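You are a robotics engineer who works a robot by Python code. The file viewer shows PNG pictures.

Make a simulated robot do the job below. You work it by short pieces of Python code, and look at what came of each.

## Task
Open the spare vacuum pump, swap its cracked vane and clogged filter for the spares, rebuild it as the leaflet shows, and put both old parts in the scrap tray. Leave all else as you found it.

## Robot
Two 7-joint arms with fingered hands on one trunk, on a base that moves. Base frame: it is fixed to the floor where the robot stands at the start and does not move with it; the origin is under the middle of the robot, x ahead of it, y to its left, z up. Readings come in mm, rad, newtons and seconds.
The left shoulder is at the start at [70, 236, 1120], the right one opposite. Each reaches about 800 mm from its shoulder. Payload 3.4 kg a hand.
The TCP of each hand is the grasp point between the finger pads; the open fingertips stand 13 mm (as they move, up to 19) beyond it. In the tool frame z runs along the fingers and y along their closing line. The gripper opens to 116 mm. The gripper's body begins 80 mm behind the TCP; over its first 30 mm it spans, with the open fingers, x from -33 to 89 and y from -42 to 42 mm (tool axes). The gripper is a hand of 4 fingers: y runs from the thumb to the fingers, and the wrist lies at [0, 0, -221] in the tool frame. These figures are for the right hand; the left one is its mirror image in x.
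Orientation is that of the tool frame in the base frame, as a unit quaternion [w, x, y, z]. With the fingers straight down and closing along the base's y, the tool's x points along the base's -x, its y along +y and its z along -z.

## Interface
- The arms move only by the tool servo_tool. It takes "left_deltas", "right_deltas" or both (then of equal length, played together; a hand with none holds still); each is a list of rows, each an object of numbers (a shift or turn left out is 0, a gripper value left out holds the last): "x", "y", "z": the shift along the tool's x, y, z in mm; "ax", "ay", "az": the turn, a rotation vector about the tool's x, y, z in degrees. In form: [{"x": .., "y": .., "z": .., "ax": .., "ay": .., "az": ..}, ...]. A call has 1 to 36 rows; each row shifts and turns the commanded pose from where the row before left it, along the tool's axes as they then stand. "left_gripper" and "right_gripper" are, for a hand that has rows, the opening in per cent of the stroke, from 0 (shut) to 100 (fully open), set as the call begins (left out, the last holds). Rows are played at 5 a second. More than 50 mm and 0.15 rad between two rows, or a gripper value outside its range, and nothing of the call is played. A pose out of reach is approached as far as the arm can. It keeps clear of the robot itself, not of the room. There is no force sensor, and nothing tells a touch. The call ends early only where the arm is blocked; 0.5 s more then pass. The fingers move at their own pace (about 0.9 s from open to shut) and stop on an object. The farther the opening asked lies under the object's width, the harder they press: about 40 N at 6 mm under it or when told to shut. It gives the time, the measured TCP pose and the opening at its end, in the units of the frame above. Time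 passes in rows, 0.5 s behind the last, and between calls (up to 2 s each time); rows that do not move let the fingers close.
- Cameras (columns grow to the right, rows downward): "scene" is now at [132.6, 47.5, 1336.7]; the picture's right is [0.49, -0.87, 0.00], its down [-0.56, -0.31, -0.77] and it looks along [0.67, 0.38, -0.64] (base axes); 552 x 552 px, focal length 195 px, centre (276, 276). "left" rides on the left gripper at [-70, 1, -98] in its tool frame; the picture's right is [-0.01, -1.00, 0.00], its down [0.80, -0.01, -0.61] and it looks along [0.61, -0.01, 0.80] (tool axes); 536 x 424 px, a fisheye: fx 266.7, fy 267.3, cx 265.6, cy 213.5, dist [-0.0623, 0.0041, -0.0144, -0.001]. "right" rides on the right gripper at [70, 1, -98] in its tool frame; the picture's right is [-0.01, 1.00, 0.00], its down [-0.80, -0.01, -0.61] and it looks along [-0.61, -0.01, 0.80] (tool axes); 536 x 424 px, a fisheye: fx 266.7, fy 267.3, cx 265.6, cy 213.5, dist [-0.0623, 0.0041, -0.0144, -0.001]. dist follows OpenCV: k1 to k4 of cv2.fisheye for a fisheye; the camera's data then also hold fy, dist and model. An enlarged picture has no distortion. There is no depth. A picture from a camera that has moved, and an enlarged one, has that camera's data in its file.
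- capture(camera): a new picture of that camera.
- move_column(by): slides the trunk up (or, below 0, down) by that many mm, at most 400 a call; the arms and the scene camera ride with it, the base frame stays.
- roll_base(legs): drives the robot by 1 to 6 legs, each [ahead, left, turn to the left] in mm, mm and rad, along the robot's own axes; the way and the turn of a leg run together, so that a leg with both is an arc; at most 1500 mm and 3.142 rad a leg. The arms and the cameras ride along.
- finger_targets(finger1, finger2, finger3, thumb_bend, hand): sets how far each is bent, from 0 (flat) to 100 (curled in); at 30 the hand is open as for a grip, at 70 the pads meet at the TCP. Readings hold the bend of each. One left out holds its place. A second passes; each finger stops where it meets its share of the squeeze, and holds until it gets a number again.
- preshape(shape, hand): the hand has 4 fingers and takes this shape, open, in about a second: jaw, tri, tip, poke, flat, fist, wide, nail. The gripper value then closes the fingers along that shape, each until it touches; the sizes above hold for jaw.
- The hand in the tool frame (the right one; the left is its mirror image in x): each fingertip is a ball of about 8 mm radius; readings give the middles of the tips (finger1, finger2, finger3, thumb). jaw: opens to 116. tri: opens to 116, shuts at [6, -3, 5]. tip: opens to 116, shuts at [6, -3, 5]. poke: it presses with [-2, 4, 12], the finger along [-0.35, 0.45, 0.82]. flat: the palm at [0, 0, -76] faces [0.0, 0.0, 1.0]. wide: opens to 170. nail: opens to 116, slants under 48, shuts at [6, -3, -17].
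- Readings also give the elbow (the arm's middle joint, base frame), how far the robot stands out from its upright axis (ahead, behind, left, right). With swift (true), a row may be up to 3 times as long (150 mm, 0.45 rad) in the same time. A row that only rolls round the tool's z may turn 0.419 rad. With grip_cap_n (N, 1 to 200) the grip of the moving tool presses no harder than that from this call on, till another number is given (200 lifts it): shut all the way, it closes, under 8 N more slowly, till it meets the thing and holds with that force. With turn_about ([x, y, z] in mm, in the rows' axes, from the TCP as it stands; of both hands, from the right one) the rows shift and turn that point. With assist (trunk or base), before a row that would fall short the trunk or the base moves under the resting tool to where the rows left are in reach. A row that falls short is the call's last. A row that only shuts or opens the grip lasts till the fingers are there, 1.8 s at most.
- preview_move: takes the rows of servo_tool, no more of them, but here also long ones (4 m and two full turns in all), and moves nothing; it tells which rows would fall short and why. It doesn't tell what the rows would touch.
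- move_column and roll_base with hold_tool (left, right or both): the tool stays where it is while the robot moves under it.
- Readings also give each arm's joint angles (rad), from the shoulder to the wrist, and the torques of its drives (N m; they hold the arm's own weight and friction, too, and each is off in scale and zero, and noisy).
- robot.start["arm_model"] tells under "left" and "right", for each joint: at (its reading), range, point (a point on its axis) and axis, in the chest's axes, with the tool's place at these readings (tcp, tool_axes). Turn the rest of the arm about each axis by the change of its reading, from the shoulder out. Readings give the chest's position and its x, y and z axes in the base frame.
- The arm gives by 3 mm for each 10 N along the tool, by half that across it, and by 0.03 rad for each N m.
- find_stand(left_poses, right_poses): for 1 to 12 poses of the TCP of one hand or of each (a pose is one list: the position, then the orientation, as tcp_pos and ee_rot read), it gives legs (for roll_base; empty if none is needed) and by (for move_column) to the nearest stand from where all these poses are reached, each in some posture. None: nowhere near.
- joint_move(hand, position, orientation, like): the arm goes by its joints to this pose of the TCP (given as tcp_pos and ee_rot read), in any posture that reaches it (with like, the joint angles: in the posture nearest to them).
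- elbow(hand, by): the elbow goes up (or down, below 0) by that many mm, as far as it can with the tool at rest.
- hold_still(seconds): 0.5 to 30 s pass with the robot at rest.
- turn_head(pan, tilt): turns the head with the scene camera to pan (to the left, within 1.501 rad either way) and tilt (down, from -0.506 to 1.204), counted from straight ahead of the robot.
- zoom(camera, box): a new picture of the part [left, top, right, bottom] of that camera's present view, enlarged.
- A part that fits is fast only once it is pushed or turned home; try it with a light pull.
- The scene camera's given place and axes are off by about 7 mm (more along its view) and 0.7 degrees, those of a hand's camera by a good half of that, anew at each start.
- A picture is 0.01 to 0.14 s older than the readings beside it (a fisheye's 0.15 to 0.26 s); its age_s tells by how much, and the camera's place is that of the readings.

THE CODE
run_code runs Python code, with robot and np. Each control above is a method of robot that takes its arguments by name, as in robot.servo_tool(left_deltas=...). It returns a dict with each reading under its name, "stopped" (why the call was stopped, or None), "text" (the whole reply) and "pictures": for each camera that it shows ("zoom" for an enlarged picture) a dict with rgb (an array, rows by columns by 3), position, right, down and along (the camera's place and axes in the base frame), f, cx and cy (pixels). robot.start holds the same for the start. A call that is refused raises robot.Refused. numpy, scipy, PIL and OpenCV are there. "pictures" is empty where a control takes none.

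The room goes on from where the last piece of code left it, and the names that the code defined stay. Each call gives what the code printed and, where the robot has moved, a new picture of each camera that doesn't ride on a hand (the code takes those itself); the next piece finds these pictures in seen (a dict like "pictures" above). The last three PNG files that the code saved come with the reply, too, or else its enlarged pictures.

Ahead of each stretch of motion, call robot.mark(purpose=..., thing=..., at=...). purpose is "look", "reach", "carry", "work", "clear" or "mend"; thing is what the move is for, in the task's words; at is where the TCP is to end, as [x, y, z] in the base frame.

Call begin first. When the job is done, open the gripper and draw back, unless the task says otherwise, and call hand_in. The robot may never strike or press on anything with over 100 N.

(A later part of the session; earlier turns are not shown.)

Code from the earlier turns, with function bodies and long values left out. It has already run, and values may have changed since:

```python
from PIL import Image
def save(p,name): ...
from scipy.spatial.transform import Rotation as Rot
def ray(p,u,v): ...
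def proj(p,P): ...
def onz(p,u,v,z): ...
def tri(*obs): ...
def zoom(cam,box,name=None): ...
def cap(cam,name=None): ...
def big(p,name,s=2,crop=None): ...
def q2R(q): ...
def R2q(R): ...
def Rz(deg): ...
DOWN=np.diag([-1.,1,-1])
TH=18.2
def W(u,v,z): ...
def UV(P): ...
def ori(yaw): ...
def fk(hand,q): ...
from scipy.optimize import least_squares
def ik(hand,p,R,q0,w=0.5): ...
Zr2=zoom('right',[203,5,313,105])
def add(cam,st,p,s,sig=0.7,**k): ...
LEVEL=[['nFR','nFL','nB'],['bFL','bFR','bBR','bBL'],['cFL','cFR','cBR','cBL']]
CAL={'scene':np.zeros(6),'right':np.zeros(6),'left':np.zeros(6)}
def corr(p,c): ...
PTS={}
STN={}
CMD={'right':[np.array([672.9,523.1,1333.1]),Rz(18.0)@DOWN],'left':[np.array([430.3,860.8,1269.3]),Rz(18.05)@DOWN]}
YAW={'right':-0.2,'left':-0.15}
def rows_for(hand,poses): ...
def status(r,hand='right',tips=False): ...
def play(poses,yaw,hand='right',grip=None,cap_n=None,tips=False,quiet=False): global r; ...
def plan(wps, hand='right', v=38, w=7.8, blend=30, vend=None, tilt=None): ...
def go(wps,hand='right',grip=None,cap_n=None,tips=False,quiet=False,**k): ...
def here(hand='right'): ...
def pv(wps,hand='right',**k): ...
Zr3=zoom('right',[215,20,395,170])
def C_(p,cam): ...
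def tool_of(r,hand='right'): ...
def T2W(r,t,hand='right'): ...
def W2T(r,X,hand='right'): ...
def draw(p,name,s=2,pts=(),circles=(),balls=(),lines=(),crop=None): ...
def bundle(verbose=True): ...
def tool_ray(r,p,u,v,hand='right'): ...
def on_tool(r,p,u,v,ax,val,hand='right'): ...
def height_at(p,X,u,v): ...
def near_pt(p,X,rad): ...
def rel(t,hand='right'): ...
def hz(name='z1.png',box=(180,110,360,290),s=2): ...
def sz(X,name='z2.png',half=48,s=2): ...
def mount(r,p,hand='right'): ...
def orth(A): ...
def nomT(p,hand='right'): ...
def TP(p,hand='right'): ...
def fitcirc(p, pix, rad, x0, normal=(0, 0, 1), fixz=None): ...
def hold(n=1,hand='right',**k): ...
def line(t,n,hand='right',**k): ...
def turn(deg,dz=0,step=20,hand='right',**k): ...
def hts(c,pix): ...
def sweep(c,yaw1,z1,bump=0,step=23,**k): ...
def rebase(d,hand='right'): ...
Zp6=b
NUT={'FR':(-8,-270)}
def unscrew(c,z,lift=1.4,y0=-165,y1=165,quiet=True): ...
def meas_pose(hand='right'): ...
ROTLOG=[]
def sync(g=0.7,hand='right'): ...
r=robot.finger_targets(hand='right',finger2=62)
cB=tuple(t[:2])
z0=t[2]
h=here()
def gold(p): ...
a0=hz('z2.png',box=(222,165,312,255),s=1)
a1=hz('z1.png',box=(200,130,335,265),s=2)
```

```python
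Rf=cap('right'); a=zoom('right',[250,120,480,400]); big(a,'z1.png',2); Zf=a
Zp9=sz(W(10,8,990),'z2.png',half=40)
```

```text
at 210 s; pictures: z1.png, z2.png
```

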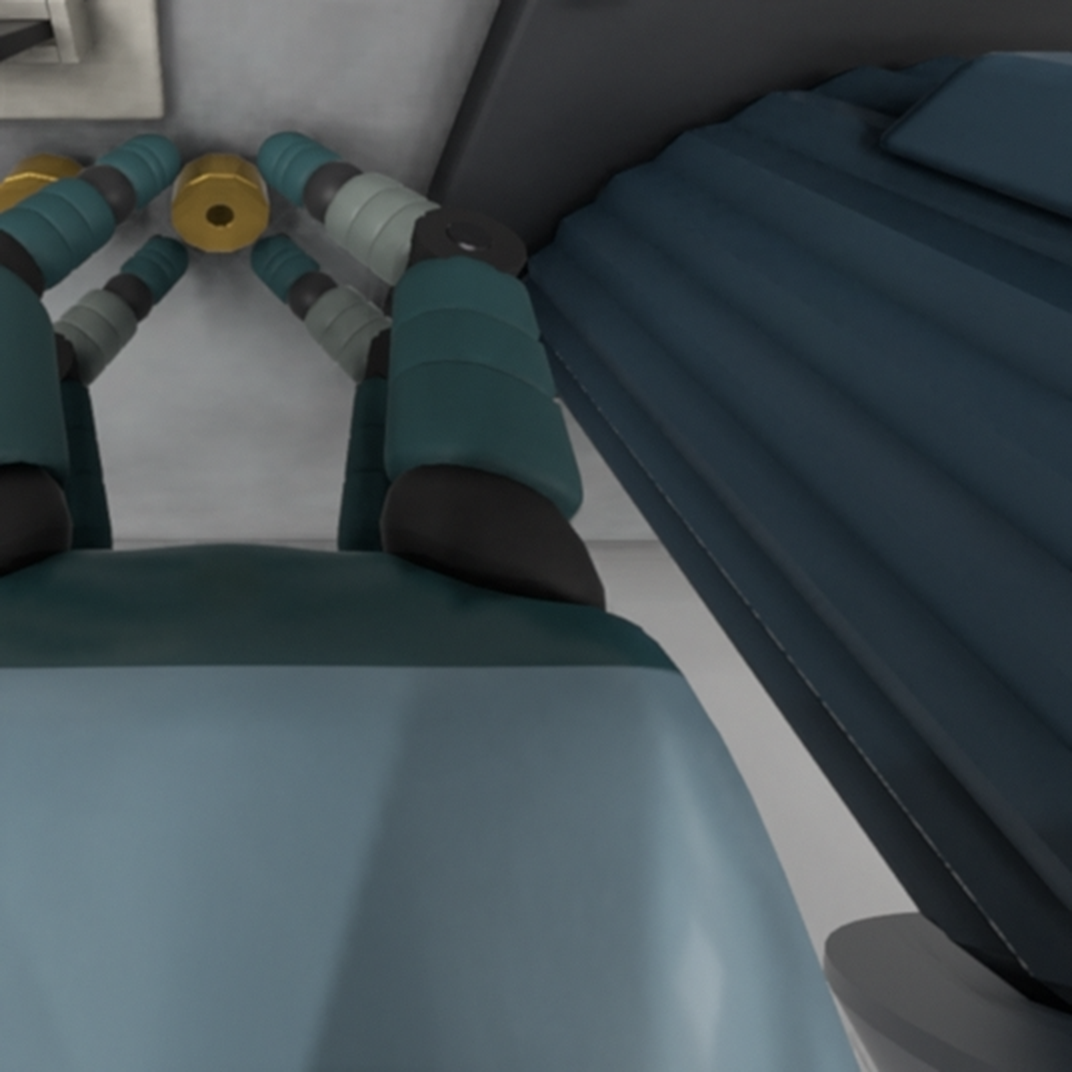

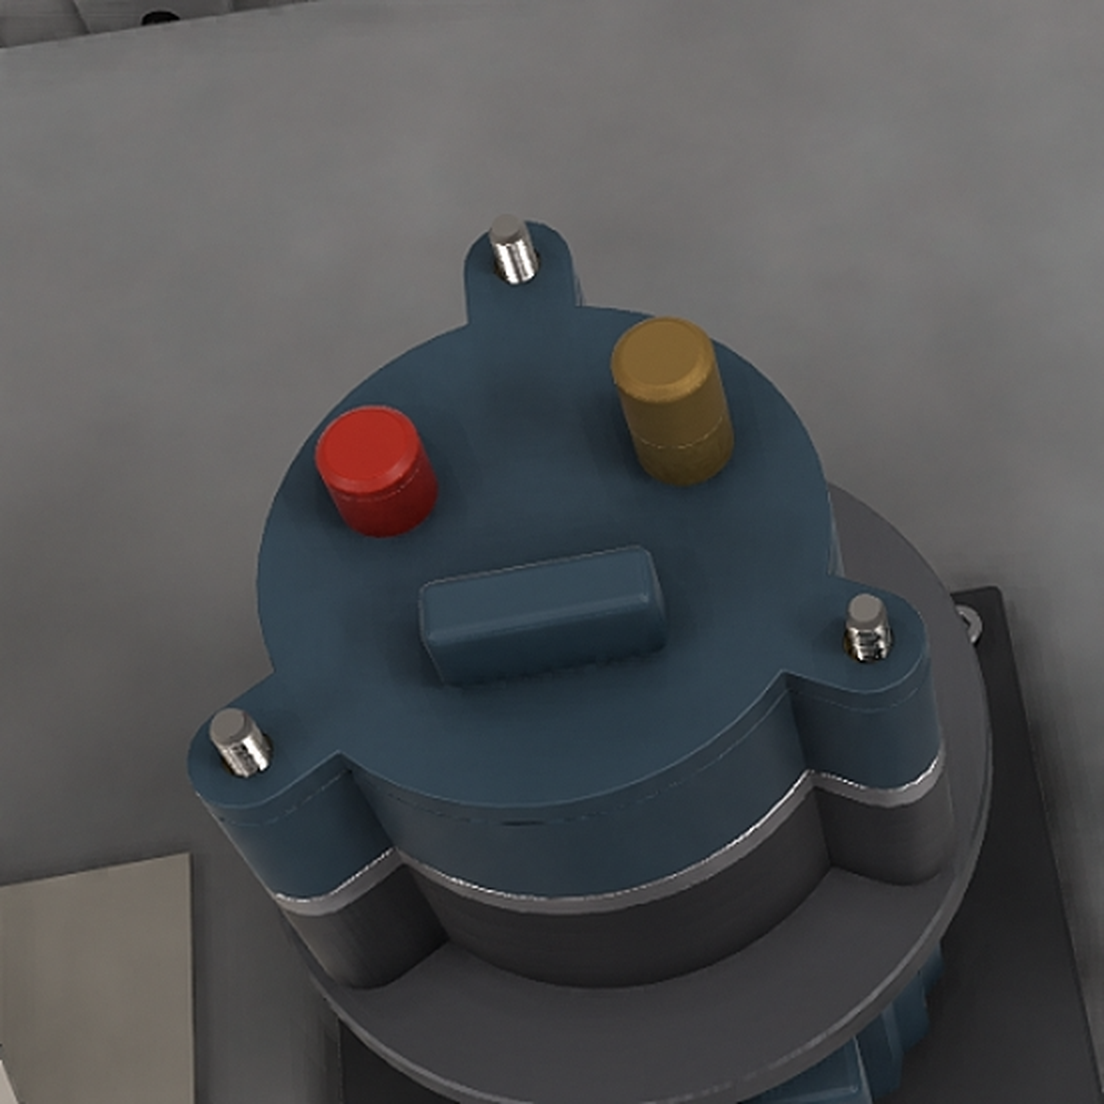

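```python
def onp(p,u,v,ax,val):
    o,d=ray(p,u,v); return o+d*(val-o[ax])/d[ax]
T=TP(Zf)
print('near',[onp(T,u/2,v/2,0,x) for u,v,x in ((286,158,19),(333,190,19),(467,237,29.5))])
print('far',[onp(T,u/2,v/2,0,x) for u,v,x in ((274,258,-19),(312,296,-19))])
T=TP(Rf)
big(Rf,'z1.png',2)
add('scene','s9',Zp9,2,red=(368,444),brass=(662,353),sB=(506,228),sFR=(866,610),sFL=(230,724))
add('right','r3',Zr3,2,sFR=(171,888),sFL=(268,64),sB=(770,667))
add('right','r2',Zr2,2,sFR=(239,423),sFL=(832,414),sB=(550,981))
add('scene','s6',Zp6,2,sFR=(547,568))
LEVEL.append(['sFR','sFL','sB'])
bundle()
p9=corr(Zp9,CAL['scene']+STN['s9'])
rim=[(258,585),(290,465),(370,373),(468,323),(580,306),(760,370),(828,480),(782,670),(700,750),(520,806),(400,785),(337,752),(272,671)]
print(fitcirc(p9,np.array(rim)/2,56,np.r_[W(11,8,0)[:2],990],fixz=990))
print('lug',UV(onz(p9,467/2,290/2,990)),UV(onz(p9,576/2,285/2,990)),UV(onz(p9,520/2,220/2,990)))
p3=corr(Zr3,CAL['right']+STN['r3'])
for n,(aa,bb) in dict(BL=((421,586),(340,425)),BR=((649,546),(292,716)),FL=((424,640),(260,405)),FR=((655,603),(220,702))).items():
    X,e=tri((p9,aa[0]/2,aa[1]/2),(p3,bb[0]/2,bb[1]/2)); print(n,UV(X),e)
```

```text
near [array([19. , 18.6,  4.3]), array([ 19. ,  27.9, -11.8]), array([ 29.5,  41.8, -42. ])]
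far [array([-19. ,  18.1,   4. ]), array([-19. ,  27.6, -12.7])]
scene [-3.3  2.6 -3.4 -4.2  0.4  4.3] +- [1.1 1.1 1.  1.7 1.8 1.7]
right [-1.7 -6.3  0.8 -4.6 -1.4  4. ] +- [0.2 0.2 0.5 1.1 1.4 1.7]
bBL [ 96.9  93.3 757.7] +- [0.9 0.8 1. ]
bBR [ 95.8 -77.6 757.7] +- [0.6 0.6 1. ]
bFL [-73.6  94.3 757.7] +- [0.7 0.6 1. ]
bFR [-74.7 -76.2 757.7] +- [0.5 0.5 1. ]
brass [  28.2  -22.1 1023.2] +- [0.4 0.4 0.8]
cBL [ -36.2 -176.8  746.5] +- [0.5 0.5 0.9]
cBR [ -37.1 -305.6  746.5] +- [0.6 0.6 0.9]
cFL [-104.4 -176.7  746.5] +- [0.5 0.5 0.9]
cFR [-105.4 -305.1  746.5] +- [0.6 0.6 0.9]
fil [ -85.4 -255.6  780.5] +- [0.5 0.5 0.9]
nB [  80.3    7.7 1008.3] +- [0.5 0.4 0.7]
nFL [ -23.2   68.1 1008.3] +- [0.5 0.5 0.7]
nFR [ -23.9  -51.6 1008.3] +- [0.4 0.4 0.7]
peg [ -62.6 -271.5  757.3] +- [0.6 0.6 1.2]
red [  28.5   37.9 1009. ] +- [0.5 0.4 0.9]
sB [  81.4    7.6 1002.1] +- [0.5 0.4 0.9]
sFL [ -23.2   68.4 1002.1] +- [0.5 0.5 0.9]
sFR [ -23.8  -52.2 1002.1] +- [0.4 0.4 0.8]
vLB [ -60.3 -198.2  791.7] +- [0.5 0.5 0.8]
vLF [ -63.6 -198.2  791.9] +- [0.5 0.5 0.8]
vRB [ -60.7 -224.4  791.7] +- [0.5 0.5 0.9]
vRF [ -63.9 -224.6  791.6] +- [0.5 0.5 0.8]
rms 0.6507249135130209 [('r4', 'cFL', [0.4, 2.2]), ('r4', 'cBR', [2.1, 0.2])]
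(array([619.8, 491.2,  57.1]), array([-0.4, -0.1,  0.3,  0. , -0.3, -0.1,  0.3, -0.2,  0.1, -0.1, -0.2,  0.3,  0.4]))
lug [ 75.4  18.8 990. ] [ 71.9  -3.9 990. ] [ 91.4   6.2 990. ]
BL [  -5.1   29.8 1009.1] [0.0, 0.0]
BR [  -5.2  -13.8 1008.9] [0.3, 0.3]
FL [ -18.1   30.  1011.2] [0.3, 0.3]
FR [ -18.5  -13.5 1010.3] [0.2, 0.2]
at 210 s; pictures: z1.png
```

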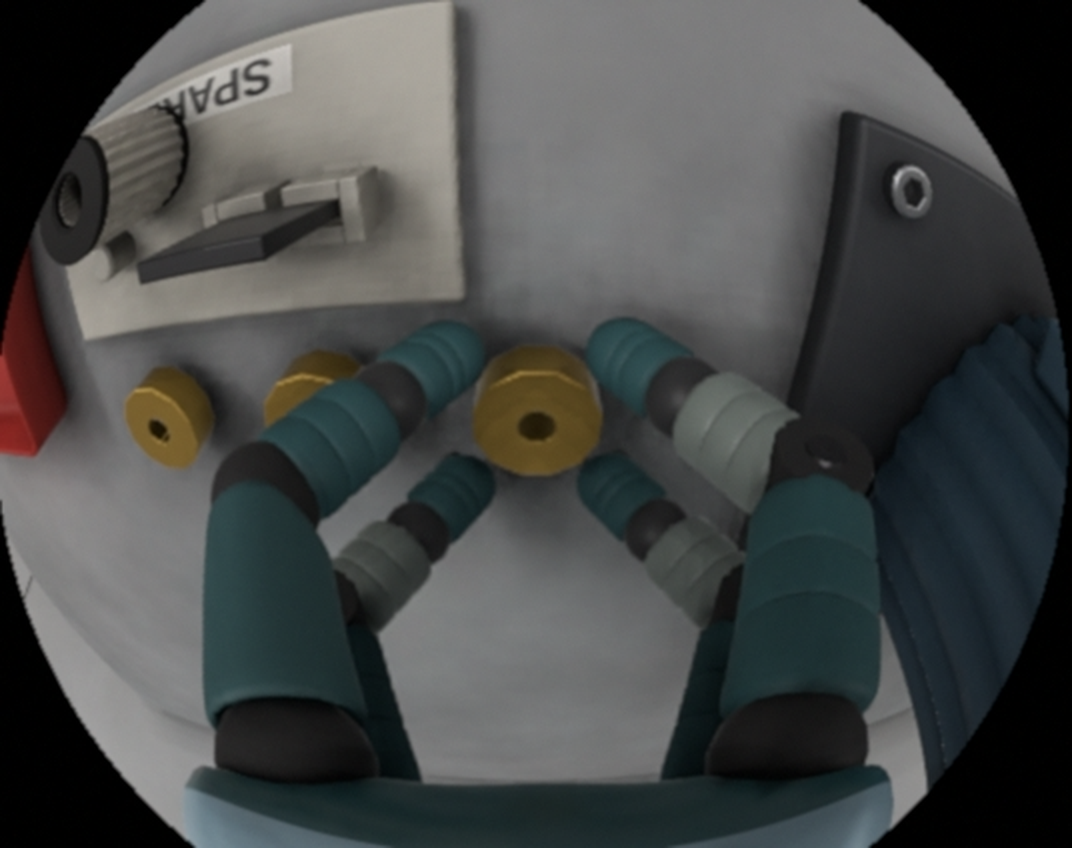

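```python
TIL={'right':np.zeros(2),'left':np.zeros(2)}
def ori(yaw,tx=0,ty=0): return Rz(TH+yaw)@DOWN@Rot.from_rotvec(np.radians([tx,ty,0])).as_matrix()
def here(hand='right'): return np.r_[UV(CMD[hand][0]),YAW[hand],TIL[hand]]
def full(x,hand='right'):
    x=np.array(x,float); return np.r_[x,here(hand)[len(x):]]
def rel(t,hand='right'):
    P,R=CMD[hand]; return np.r_[UV(P+R@np.array(t,float)),YAW[hand],TIL[hand]]
def run(S,hand='right',**k):
    S=np.array(S)
    while len(S):
        part=S[:36]; S=S[36:]; TIL[hand]=part[-1,4:].copy()
        out=play([(W(*o[:3]),ori(*o[3:])) for o in part],float(part[-1,3]),hand,**k); k.pop('grip',None)
    return out
def plan(wps,hand='right',v=38,w=7.6,blend=30):
    pts=[here(hand)]
    for x in wps: x=np.array(x,float); pts.append(np.r_[x,pts[-1][len(x):]])
    def L(a,b): return max(np.linalg.norm((a-b)[:3]),np.linalg.norm((a-b)[3:])*v/w)
    dense=[pts[0]]
    for i in range(1,len(pts)-1):
        a,b,c=pts[i-1],pts[i],pts[i+1]; bl=blend[i-1] if hasattr(blend,'__len__') else blend
        p0=b+(a-b)*min(.5,bl/max(np.linalg.norm((a-b)[:3]),1e-6)); p1=b+(c-b)*min(.5,bl/max(np.linalg.norm((c-b)[:3]),1e-6))
        for t in np.linspace(0,1,12): dense.append((1-t)**2*p0+2*t*(1-t)*b+t*t*p1)
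    dense.append(pts[-1]); dense=np.array(dense)
    S=np.r_[0,np.cumsum([L(a,b)+1e-9 for a,b in zip(dense[:-1],dense[1:])])]
    n=1
    while True:
        k=np.arange(n); wt=np.minimum(1,np.minimum((k+1)/2.5,(n-k)/3.0))
        if S[-1]*wt.max()/wt.sum()<=v: break
        n+=1
    ss=np.cumsum(wt)/wt.sum()*S[-1]
    return np.array([np.interp(ss,S,dense[:,j]) for j in range(6)]).T
def go(wps,hand='right',grip=None,cap_n=None,tips=False,quiet=False,**k):
    return run(plan(wps,hand,**k),hand,grip=grip,cap_n=cap_n,tips=tips,quiet=quiet)
def line(t,n,hand='right',**k):
    s=here(hand); t=full(t,hand); return run([s+(t-s)*(i+1)/n for i in range(n)],hand,**k)
def pv(wps,hand='right',**k):
    S=plan(wps,hand,**k)[:36]; print(len(S),robot.preview_move(**{hand+'_deltas':rows_for(hand,[(W(*o[:3]),ori(*o[3:])) for o in S])})['text'])
e=np.mean(ROTLOG,0); print('mean tilt error',np.round(e,2).tolist())
CMD['right'][1]=Rot.from_rotvec(Rz(TH)@np.radians(e)).as_matrix()@CMD['right'][1]; ROTLOG.clear()
sync(0.5)
robot.mark(purpose='reach',thing='cover of the pump',at=W(-12,8,1008).tolist())
h=here()
go([(h[0],h[1],830,5),(-15,-150,1075,55,3),(-15,8,1075,90,6),(-16.5,8.5,1040,90,6)],blend=[40,80,25],grip=21)
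sync(0.5)
Zr10=hz('z1.png',box=(130,20,410,300))
b=sz(W(0,8,1010),'z2.png',half=40)
```

```text
mean tilt error [-0.2, 0.11, 0.07]
   sync [-0.5 -1.2  1.5] [-0.11, 0.07, 0.09]
t 214.2 right cmd [ -16.5    8.5 1040. ] yaw 90.0 meas-cmd [-0.4 -2.4  1.2] rot [-0.12, 0.11, -0.04] w 24.5 stop None
   q [1.653, 0.173, -1.667, 1.829, 1.525, -1.482, -1.485] tq [10.82, -0.18, 5.65, -0.06, -0.19, 0.34, -0.04]
   sync [-0.3 -1.3  1. ] [-0.14, 0.15, -0.02]
at 214 s; pictures: scene, z1.png, z2.png
```

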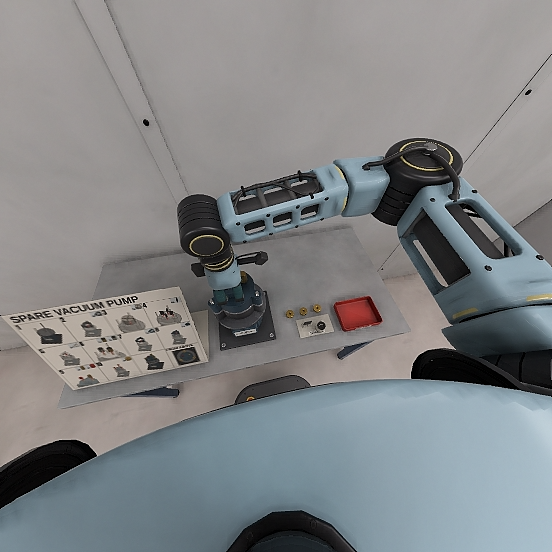

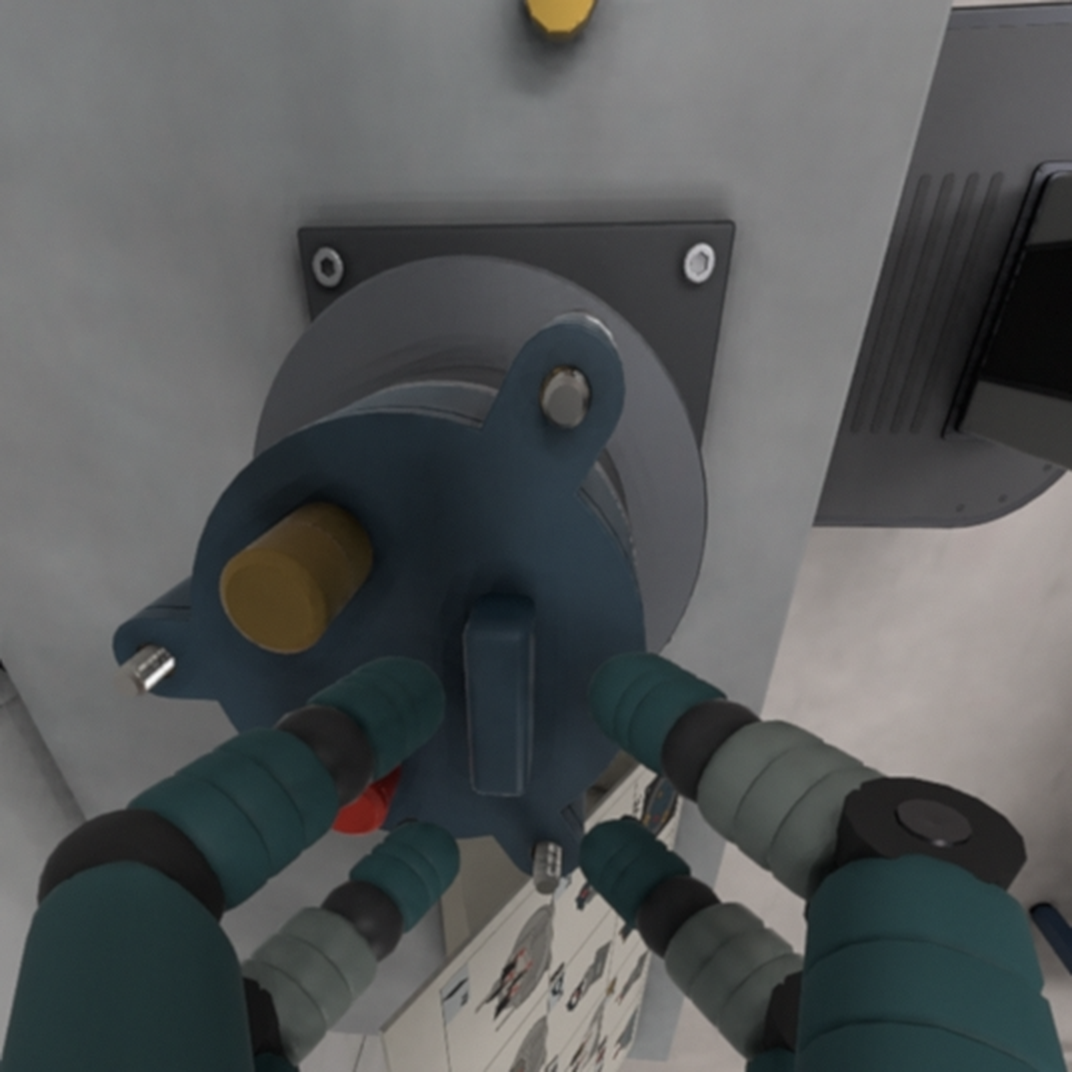

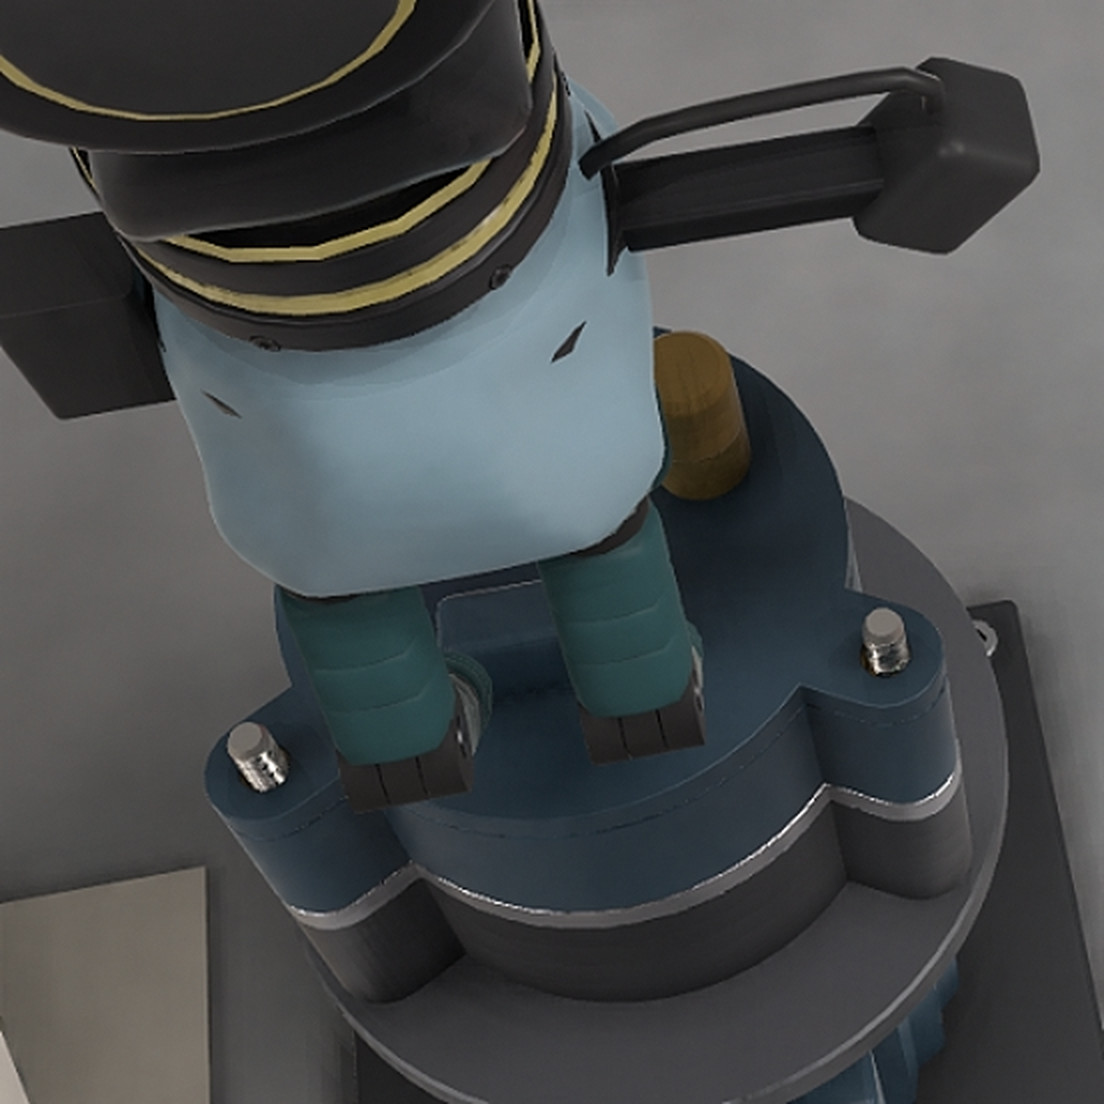

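```python
def WP(p,P,R,hand='right'):
    t=TP(p,hand); q=dict(t); q['position']=P+R@t['position']
    for k in ('right','down','along'): q[k]=R@t[k]
    return q
def locate(p,obs,s=2,hand='right',apply=True):
    P0,R0=CMD[hand]; Pm,Rm=meas_pose(hand)
    def pose(x): return Pm+x[:3],Rot.from_rotvec(x[3:]/1000).as_matrix()@Rm
    def f(x):
        q=WP(p,*pose(x),hand)
        return np.r_[np.concatenate([(proj(q,PTS[n] if isinstance(n,str) else np.array(n))-np.array(uv)/s)/0.9 for n,uv in obs.items()]),x[:3]/1.2,x[3:]/2.0]
    so=least_squares(f,np.zeros(6)); P,R=pose(so.x)
    print('located',UV(P),'vs cmd',Rz(-TH)@(P-P0),'vs reading',Rz(-TH)@so.x[:3],'rot',np.round(Rz(-TH)@np.degrees(Rot.from_matrix(R@R0.T).as_rotvec()),2).tolist(),'res',np.round(so.fun[:-6],1))
    if apply: CMD[hand][0]=P.copy()
    return WP(p,P,R,hand),P,R
q,P,R=locate(Zr10,dict(sFR=(565,405),sB=(130,680),sFL=(545,882),bFR=(699,262),bBR=(327,266),brass=(272,603)))
print([UV(onz(q,u/2,v/2,1009.5)) for u,v in ((464,628),(528,628),(472,794),(523,795))])
go([(-14.8,8.3,1022),(-14.8,8.3,1007.8)],v=9,blend=3,grip=19,tips=True)
a=hz('z1.png',box=(170,110,360,300))
```

```text
located [ -18.8    6.7 1040.6] vs cmd [-2.1 -1.1  0.1] vs reading [-2.  -0.5 -0.4] rot [0.03, 0.14, 0.04] res [-0.6 -1.8 -0.8  0.8  0.4 -0.4  0.   1.2  0.4  0.6  1.2  0.7]
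[array([  -4.9,  -12.5, 1009.5]), array([ -18.2,  -12.9, 1009.5]), array([  -4.4,   31.5, 1009.5]), array([ -17.2,   30.9, 1009.5])]
t 215.8 right cmd [ -14.8    8.3 1007.8] yaw 90.0 meas-cmd [1.9 0.4 1.2] rot [-0.03, 0.18, -0.04] w 22.4 stop None
   q [1.599, 0.159, -1.717, 1.798, 1.463, -1.433, -1.492] tq [10.98, -0.32, 5.83, -0.53, -0.25, 0.18, -0.05]
   tips [[19.2, 18.7, 5.4], [-19.5, 19.2, 4.4], [-18.5, -17.7, 3.7], [17.9, -18.8, 3.9]] [63.0, 63.0, 63.0, 62.0]
at 216 s; pictures: scene, z1.png
```

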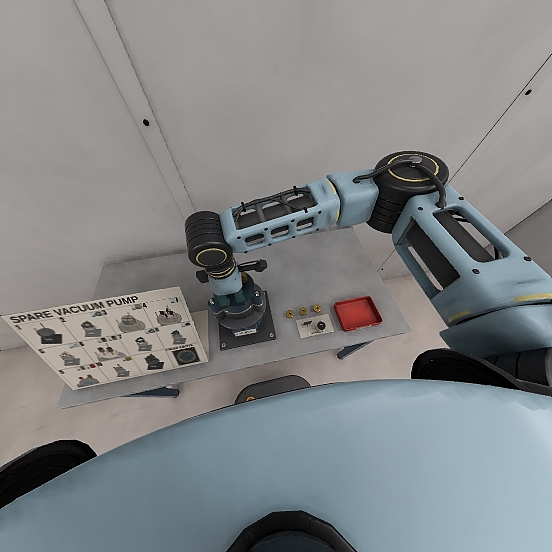

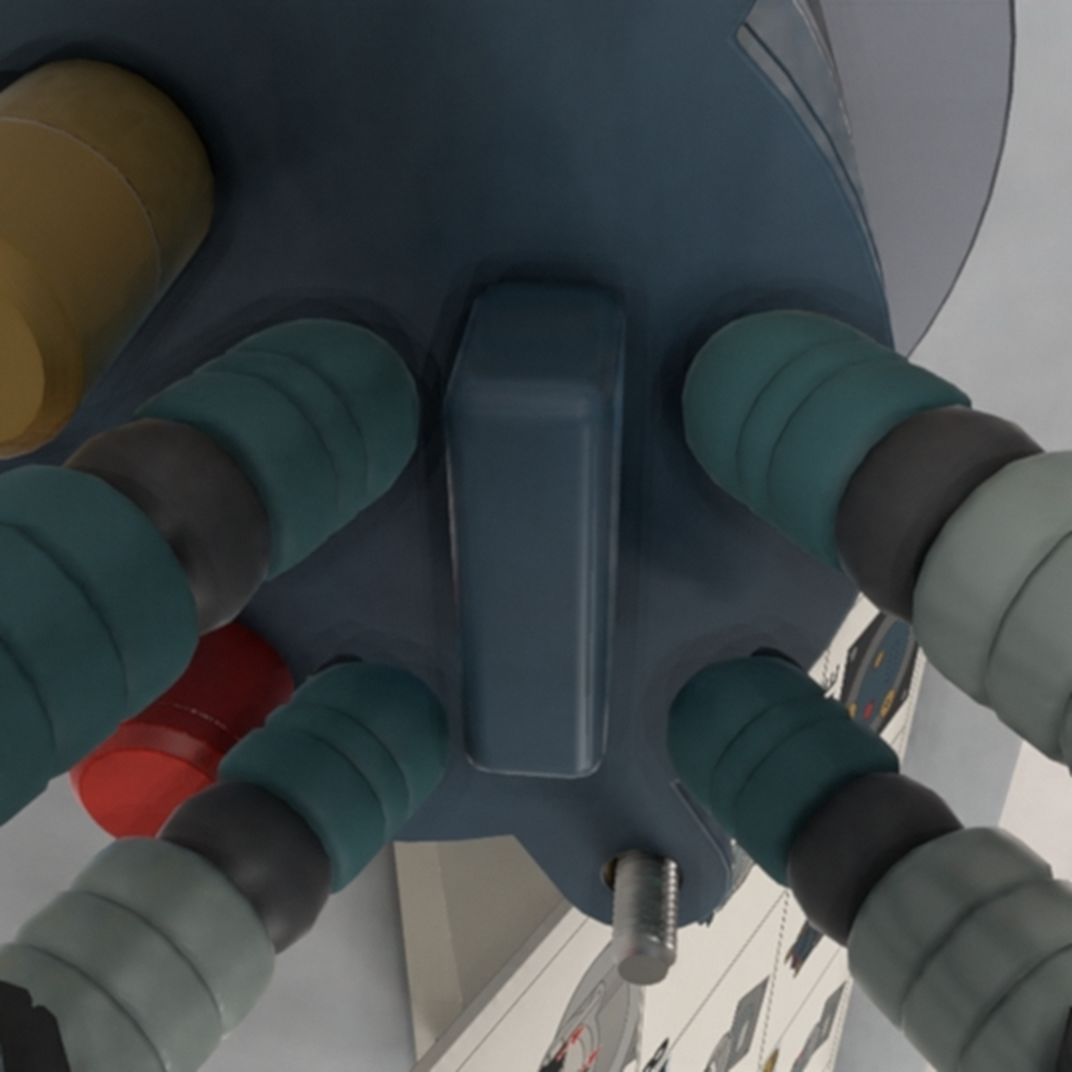

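```python
q=WP(a,*CMD['right'])
cs=[UV(onz(q,u/2,v/2,1008.5)) for u,v in ((447,392),(620,398),(468,772),(602,776))]; print(cs,np.mean(cs,0))
print(UV(onz(q,642/2,968/2,1002.1)),UV(PTS['sFL']))
line([-13.2,8.3,1007.5],1,grip=0,cap_n=25)
hold(2,tips=True)
a=hz('z1.png',box=(170,110,360,300))
Zc0=hz('z2.png',box=(60,5,400,330)); Rc0=cap('right'); Pc0=here()
```

```text
[array([  -6.3,  -13.9, 1008.5]), array([ -20.1,  -14. , 1008.5]), array([  -6.1,   28.8, 1008.5]), array([ -19.4,   28.2, 1008.5])] [ -13.     7.3 1008.5]
[ -24.3   66.6 1002.1] [ -23.2   68.4 1002.1]
t 217.6 right cmd [ -13.2    8.3 1007.5] yaw 90.0 meas-cmd [0.4 0.5 1.8] rot [-0.03, 0.18, -0.04] w 12.4 stop None
   q [1.597, 0.157, -1.717, 1.791, 1.463, -1.433, -1.497] tq [11.83, -0.72, 5.98, -1.3, -0.6, 0.05, -0.16]
t 218.1 right cmd [ -13.2    8.3 1007.5] yaw 90.0 meas-cmd [0.5 0.5 1.9] rot [-0.09, 0.27, -0.04] w 12.4 stop None
   q [1.597, 0.159, -1.717, 1.792, 1.464, -1.433, -1.497] tq [11.83, 0.43, 5.87, -0.95, -0.88, 0.07, -0.16]
   tips [[19.4, 5.9, 2.2], [-18.9, 6.3, 2.4], [-18.9, -11.1, 2.6], [17.5, -11.7, 2.3]] [71.0, 72.0, 69.0, 66.0]
at 218 s; pictures: scene, z1.png, z2.png
```

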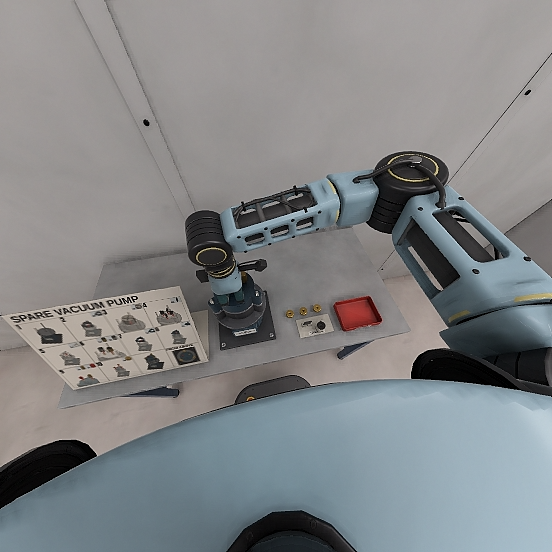

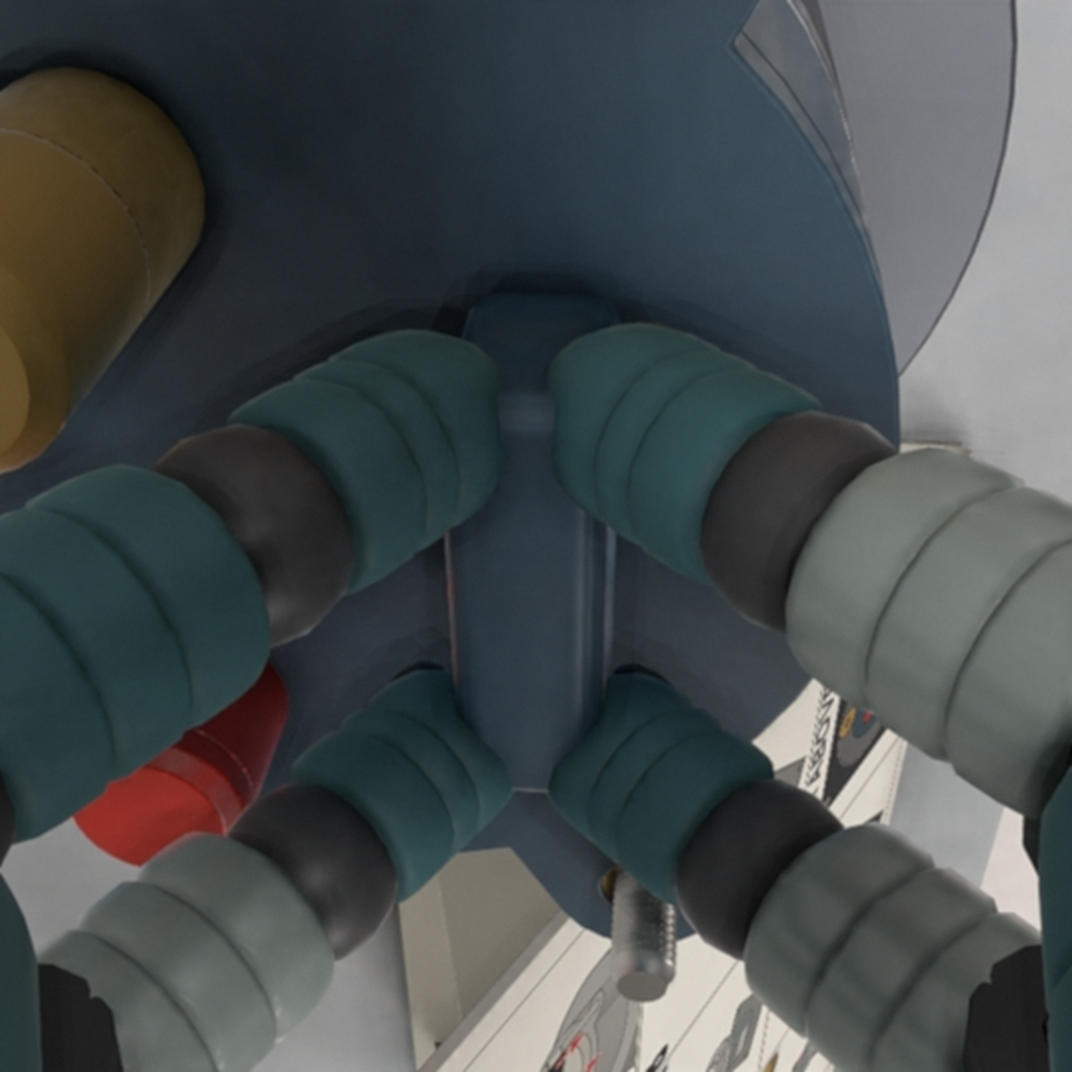

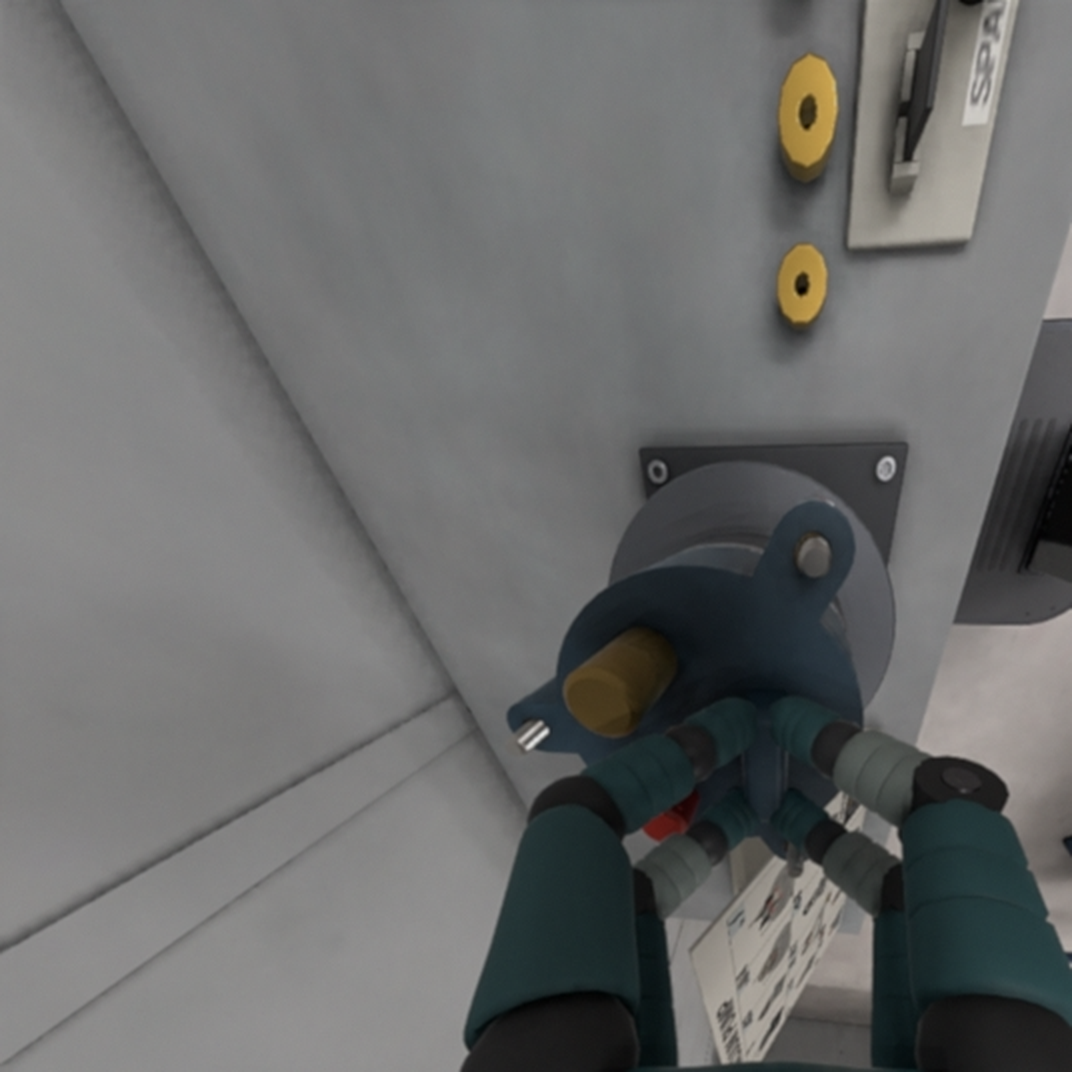

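```python
robot.mark(purpose='carry',thing='cover of the pump',at=W(49,-475,767).tolist())
h=here(); go([h+[0,0,9,0,0,0]],v=4,tips=True)
a=hz('z1.png',box=(170,110,360,300))
b=sz(W(0,8,1000),'z2.png',half=40)
Rc1=cap('right')
Image.fromarray(np.hstack([Rc0['rgb'][:330,60:400],Rc1['rgb'][:330,60:400]])).resize((1360,660),Image.LANCZOS).save('z3.png')
```

```text
t 219.4 right cmd [ -13.2    8.3 1016.5] yaw 90.0 meas-cmd [ 2.2  0.1 -1.4] rot [-0.0, 0.34, -0.04] w 12.3 stop None
   q [1.606, 0.161, -1.703, 1.794, 1.475, -1.445, -1.499] tq [14.09, 0.65, 8.19, -1.14, -1.2, 0.35, -0.03]
   tips [[19.4, 5.9, 2.2], [-18.9, 6.3, 2.4], [-18.9, -11.1, 2.6], [17.5, -11.7, 2.3]] [71.0, 72.0, 69.0, 66.0]
at 219 s; pictures: scene, z1.png, z2.png, z3.png
```

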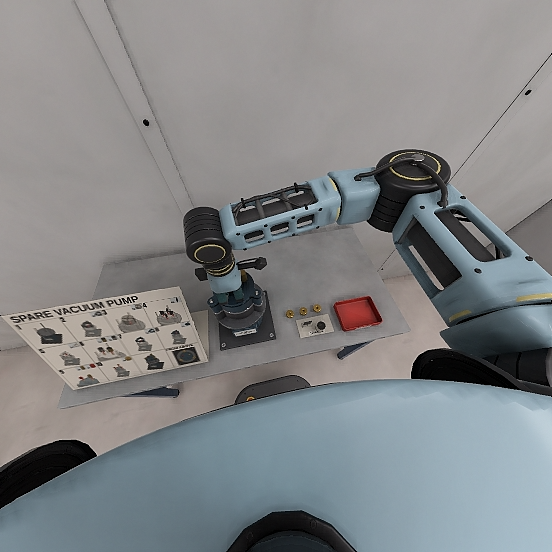

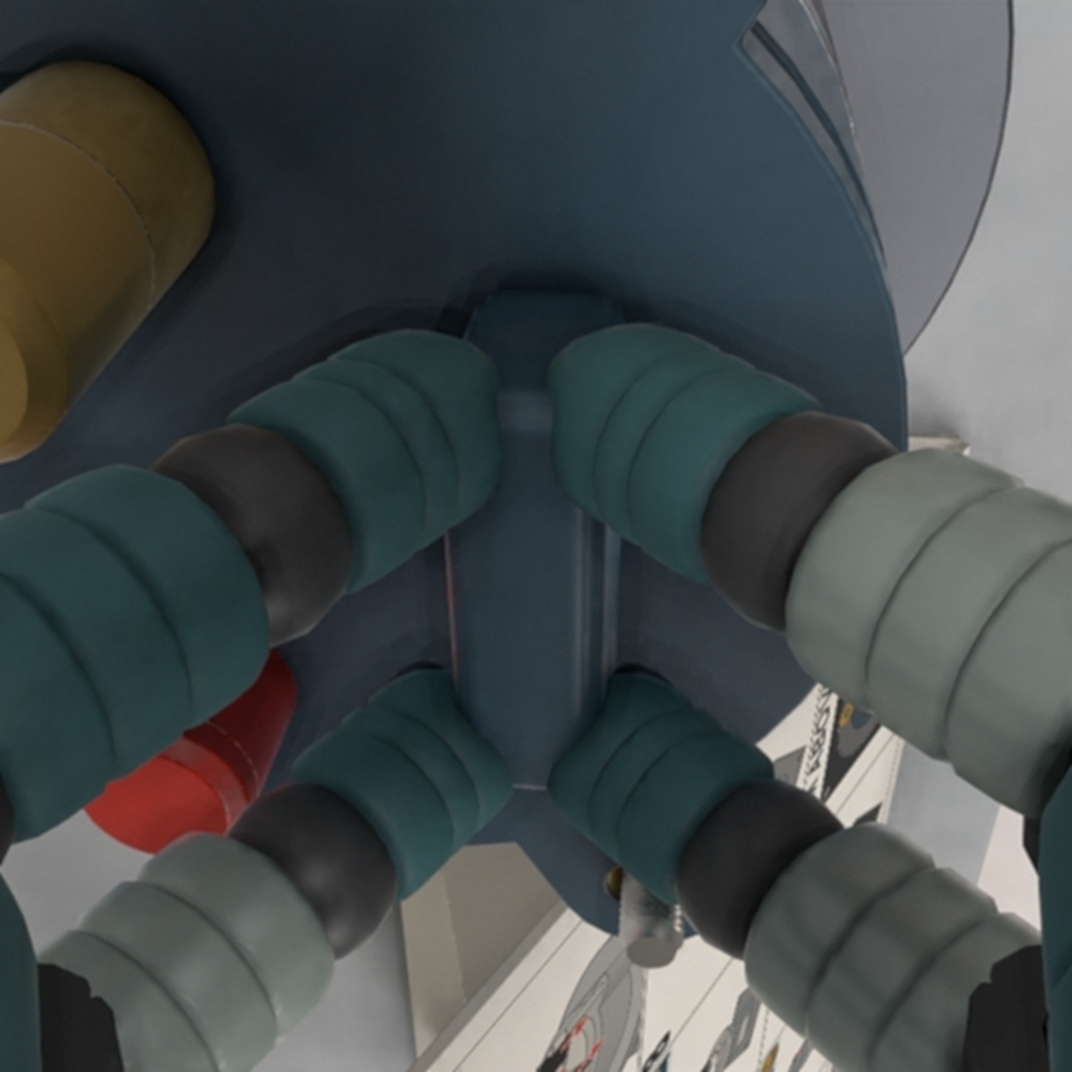

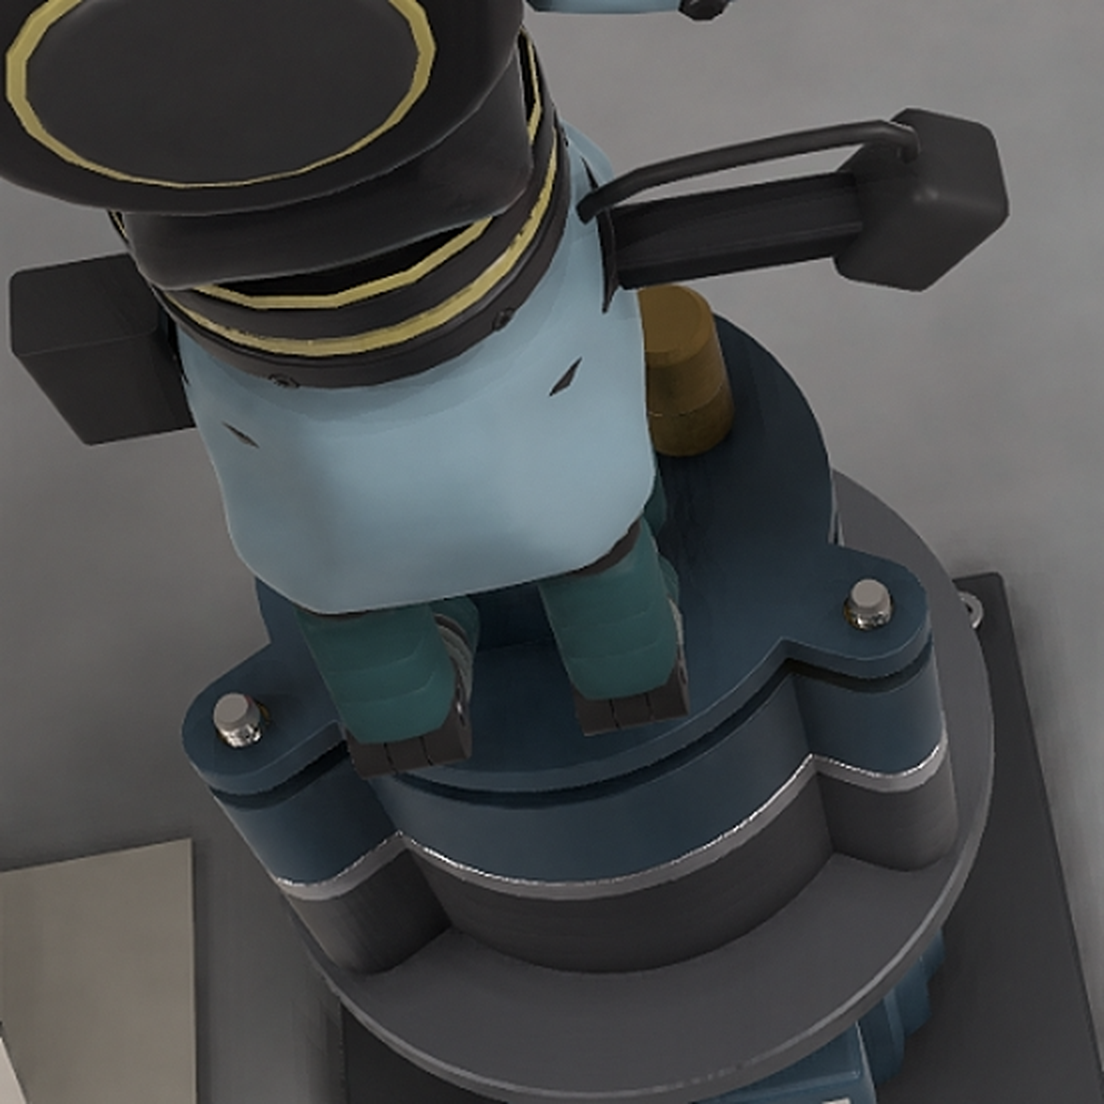

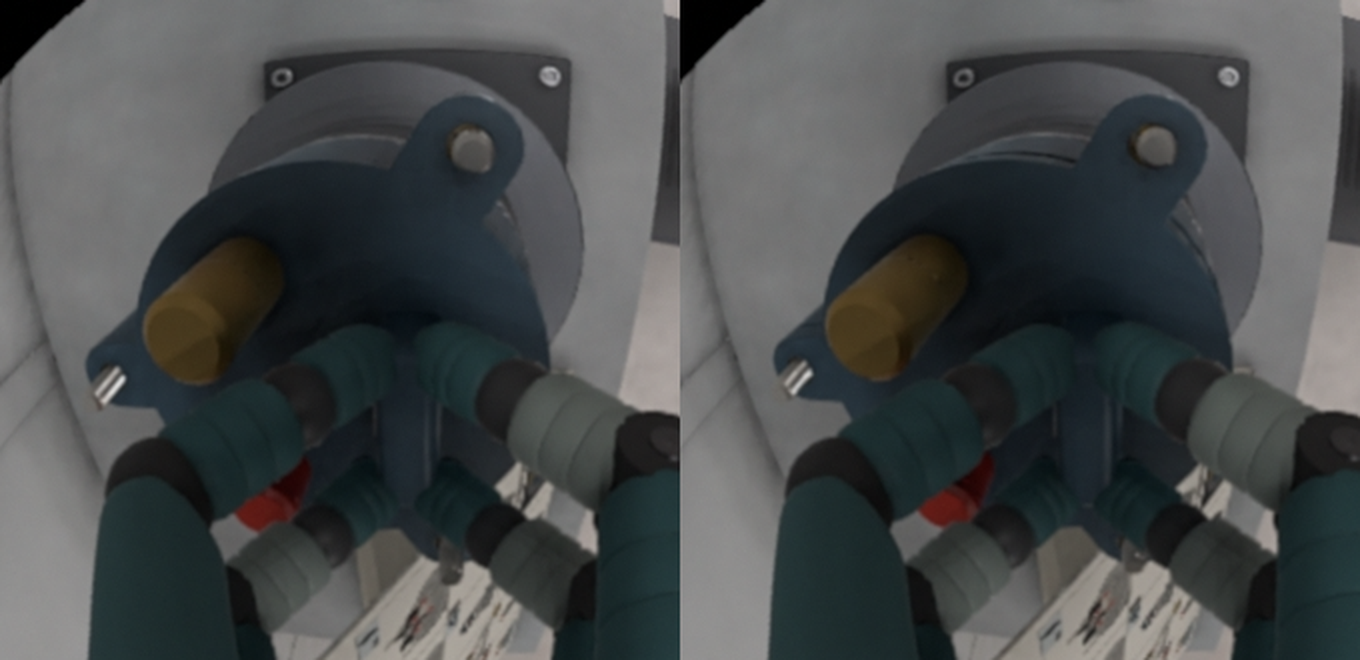

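```python
Za=hz('z1.png',box=(70,110,250,290),s=1)
h=here(); go([h+[0,0,8,0,0,0]],v=4,tips=True,cap_n=35)
Zb=hz('z1.png',box=(70,110,250,290),s=1)
Image.fromarray(np.hstack([Za['rgb'],Zb['rgb']])).resize((1608,804),Image.LANCZOS).save('z1.png')
a=hz('z3.png',box=(170,110,360,300))
b=sz(W(0,8,1000),'z2.png',half=40)
```

```text
t 220.3 right cmd [ -13.2    8.3 1024.5] yaw 90.0 meas-cmd [ 1.2  0.3 -2.1] rot [-0.0, 0.34, -0.04] w 12.3 stop None
   q [1.616, 0.164, -1.689, 1.799, 1.487, -1.456, -1.499] tq [13.81, 0.86, 7.69, -1.28, -1.11, 0.03, -0.11]
   tips [[19.4, 5.9, 2.2], [-18.9, 6.3, 2.4], [-18.9, -11.1, 2.6], [17.5, -11.7, 2.3]] [71.0, 72.0, 69.0, 66.0]
at 220 s; pictures: scene, z1.png, z3.png, z2.png
```

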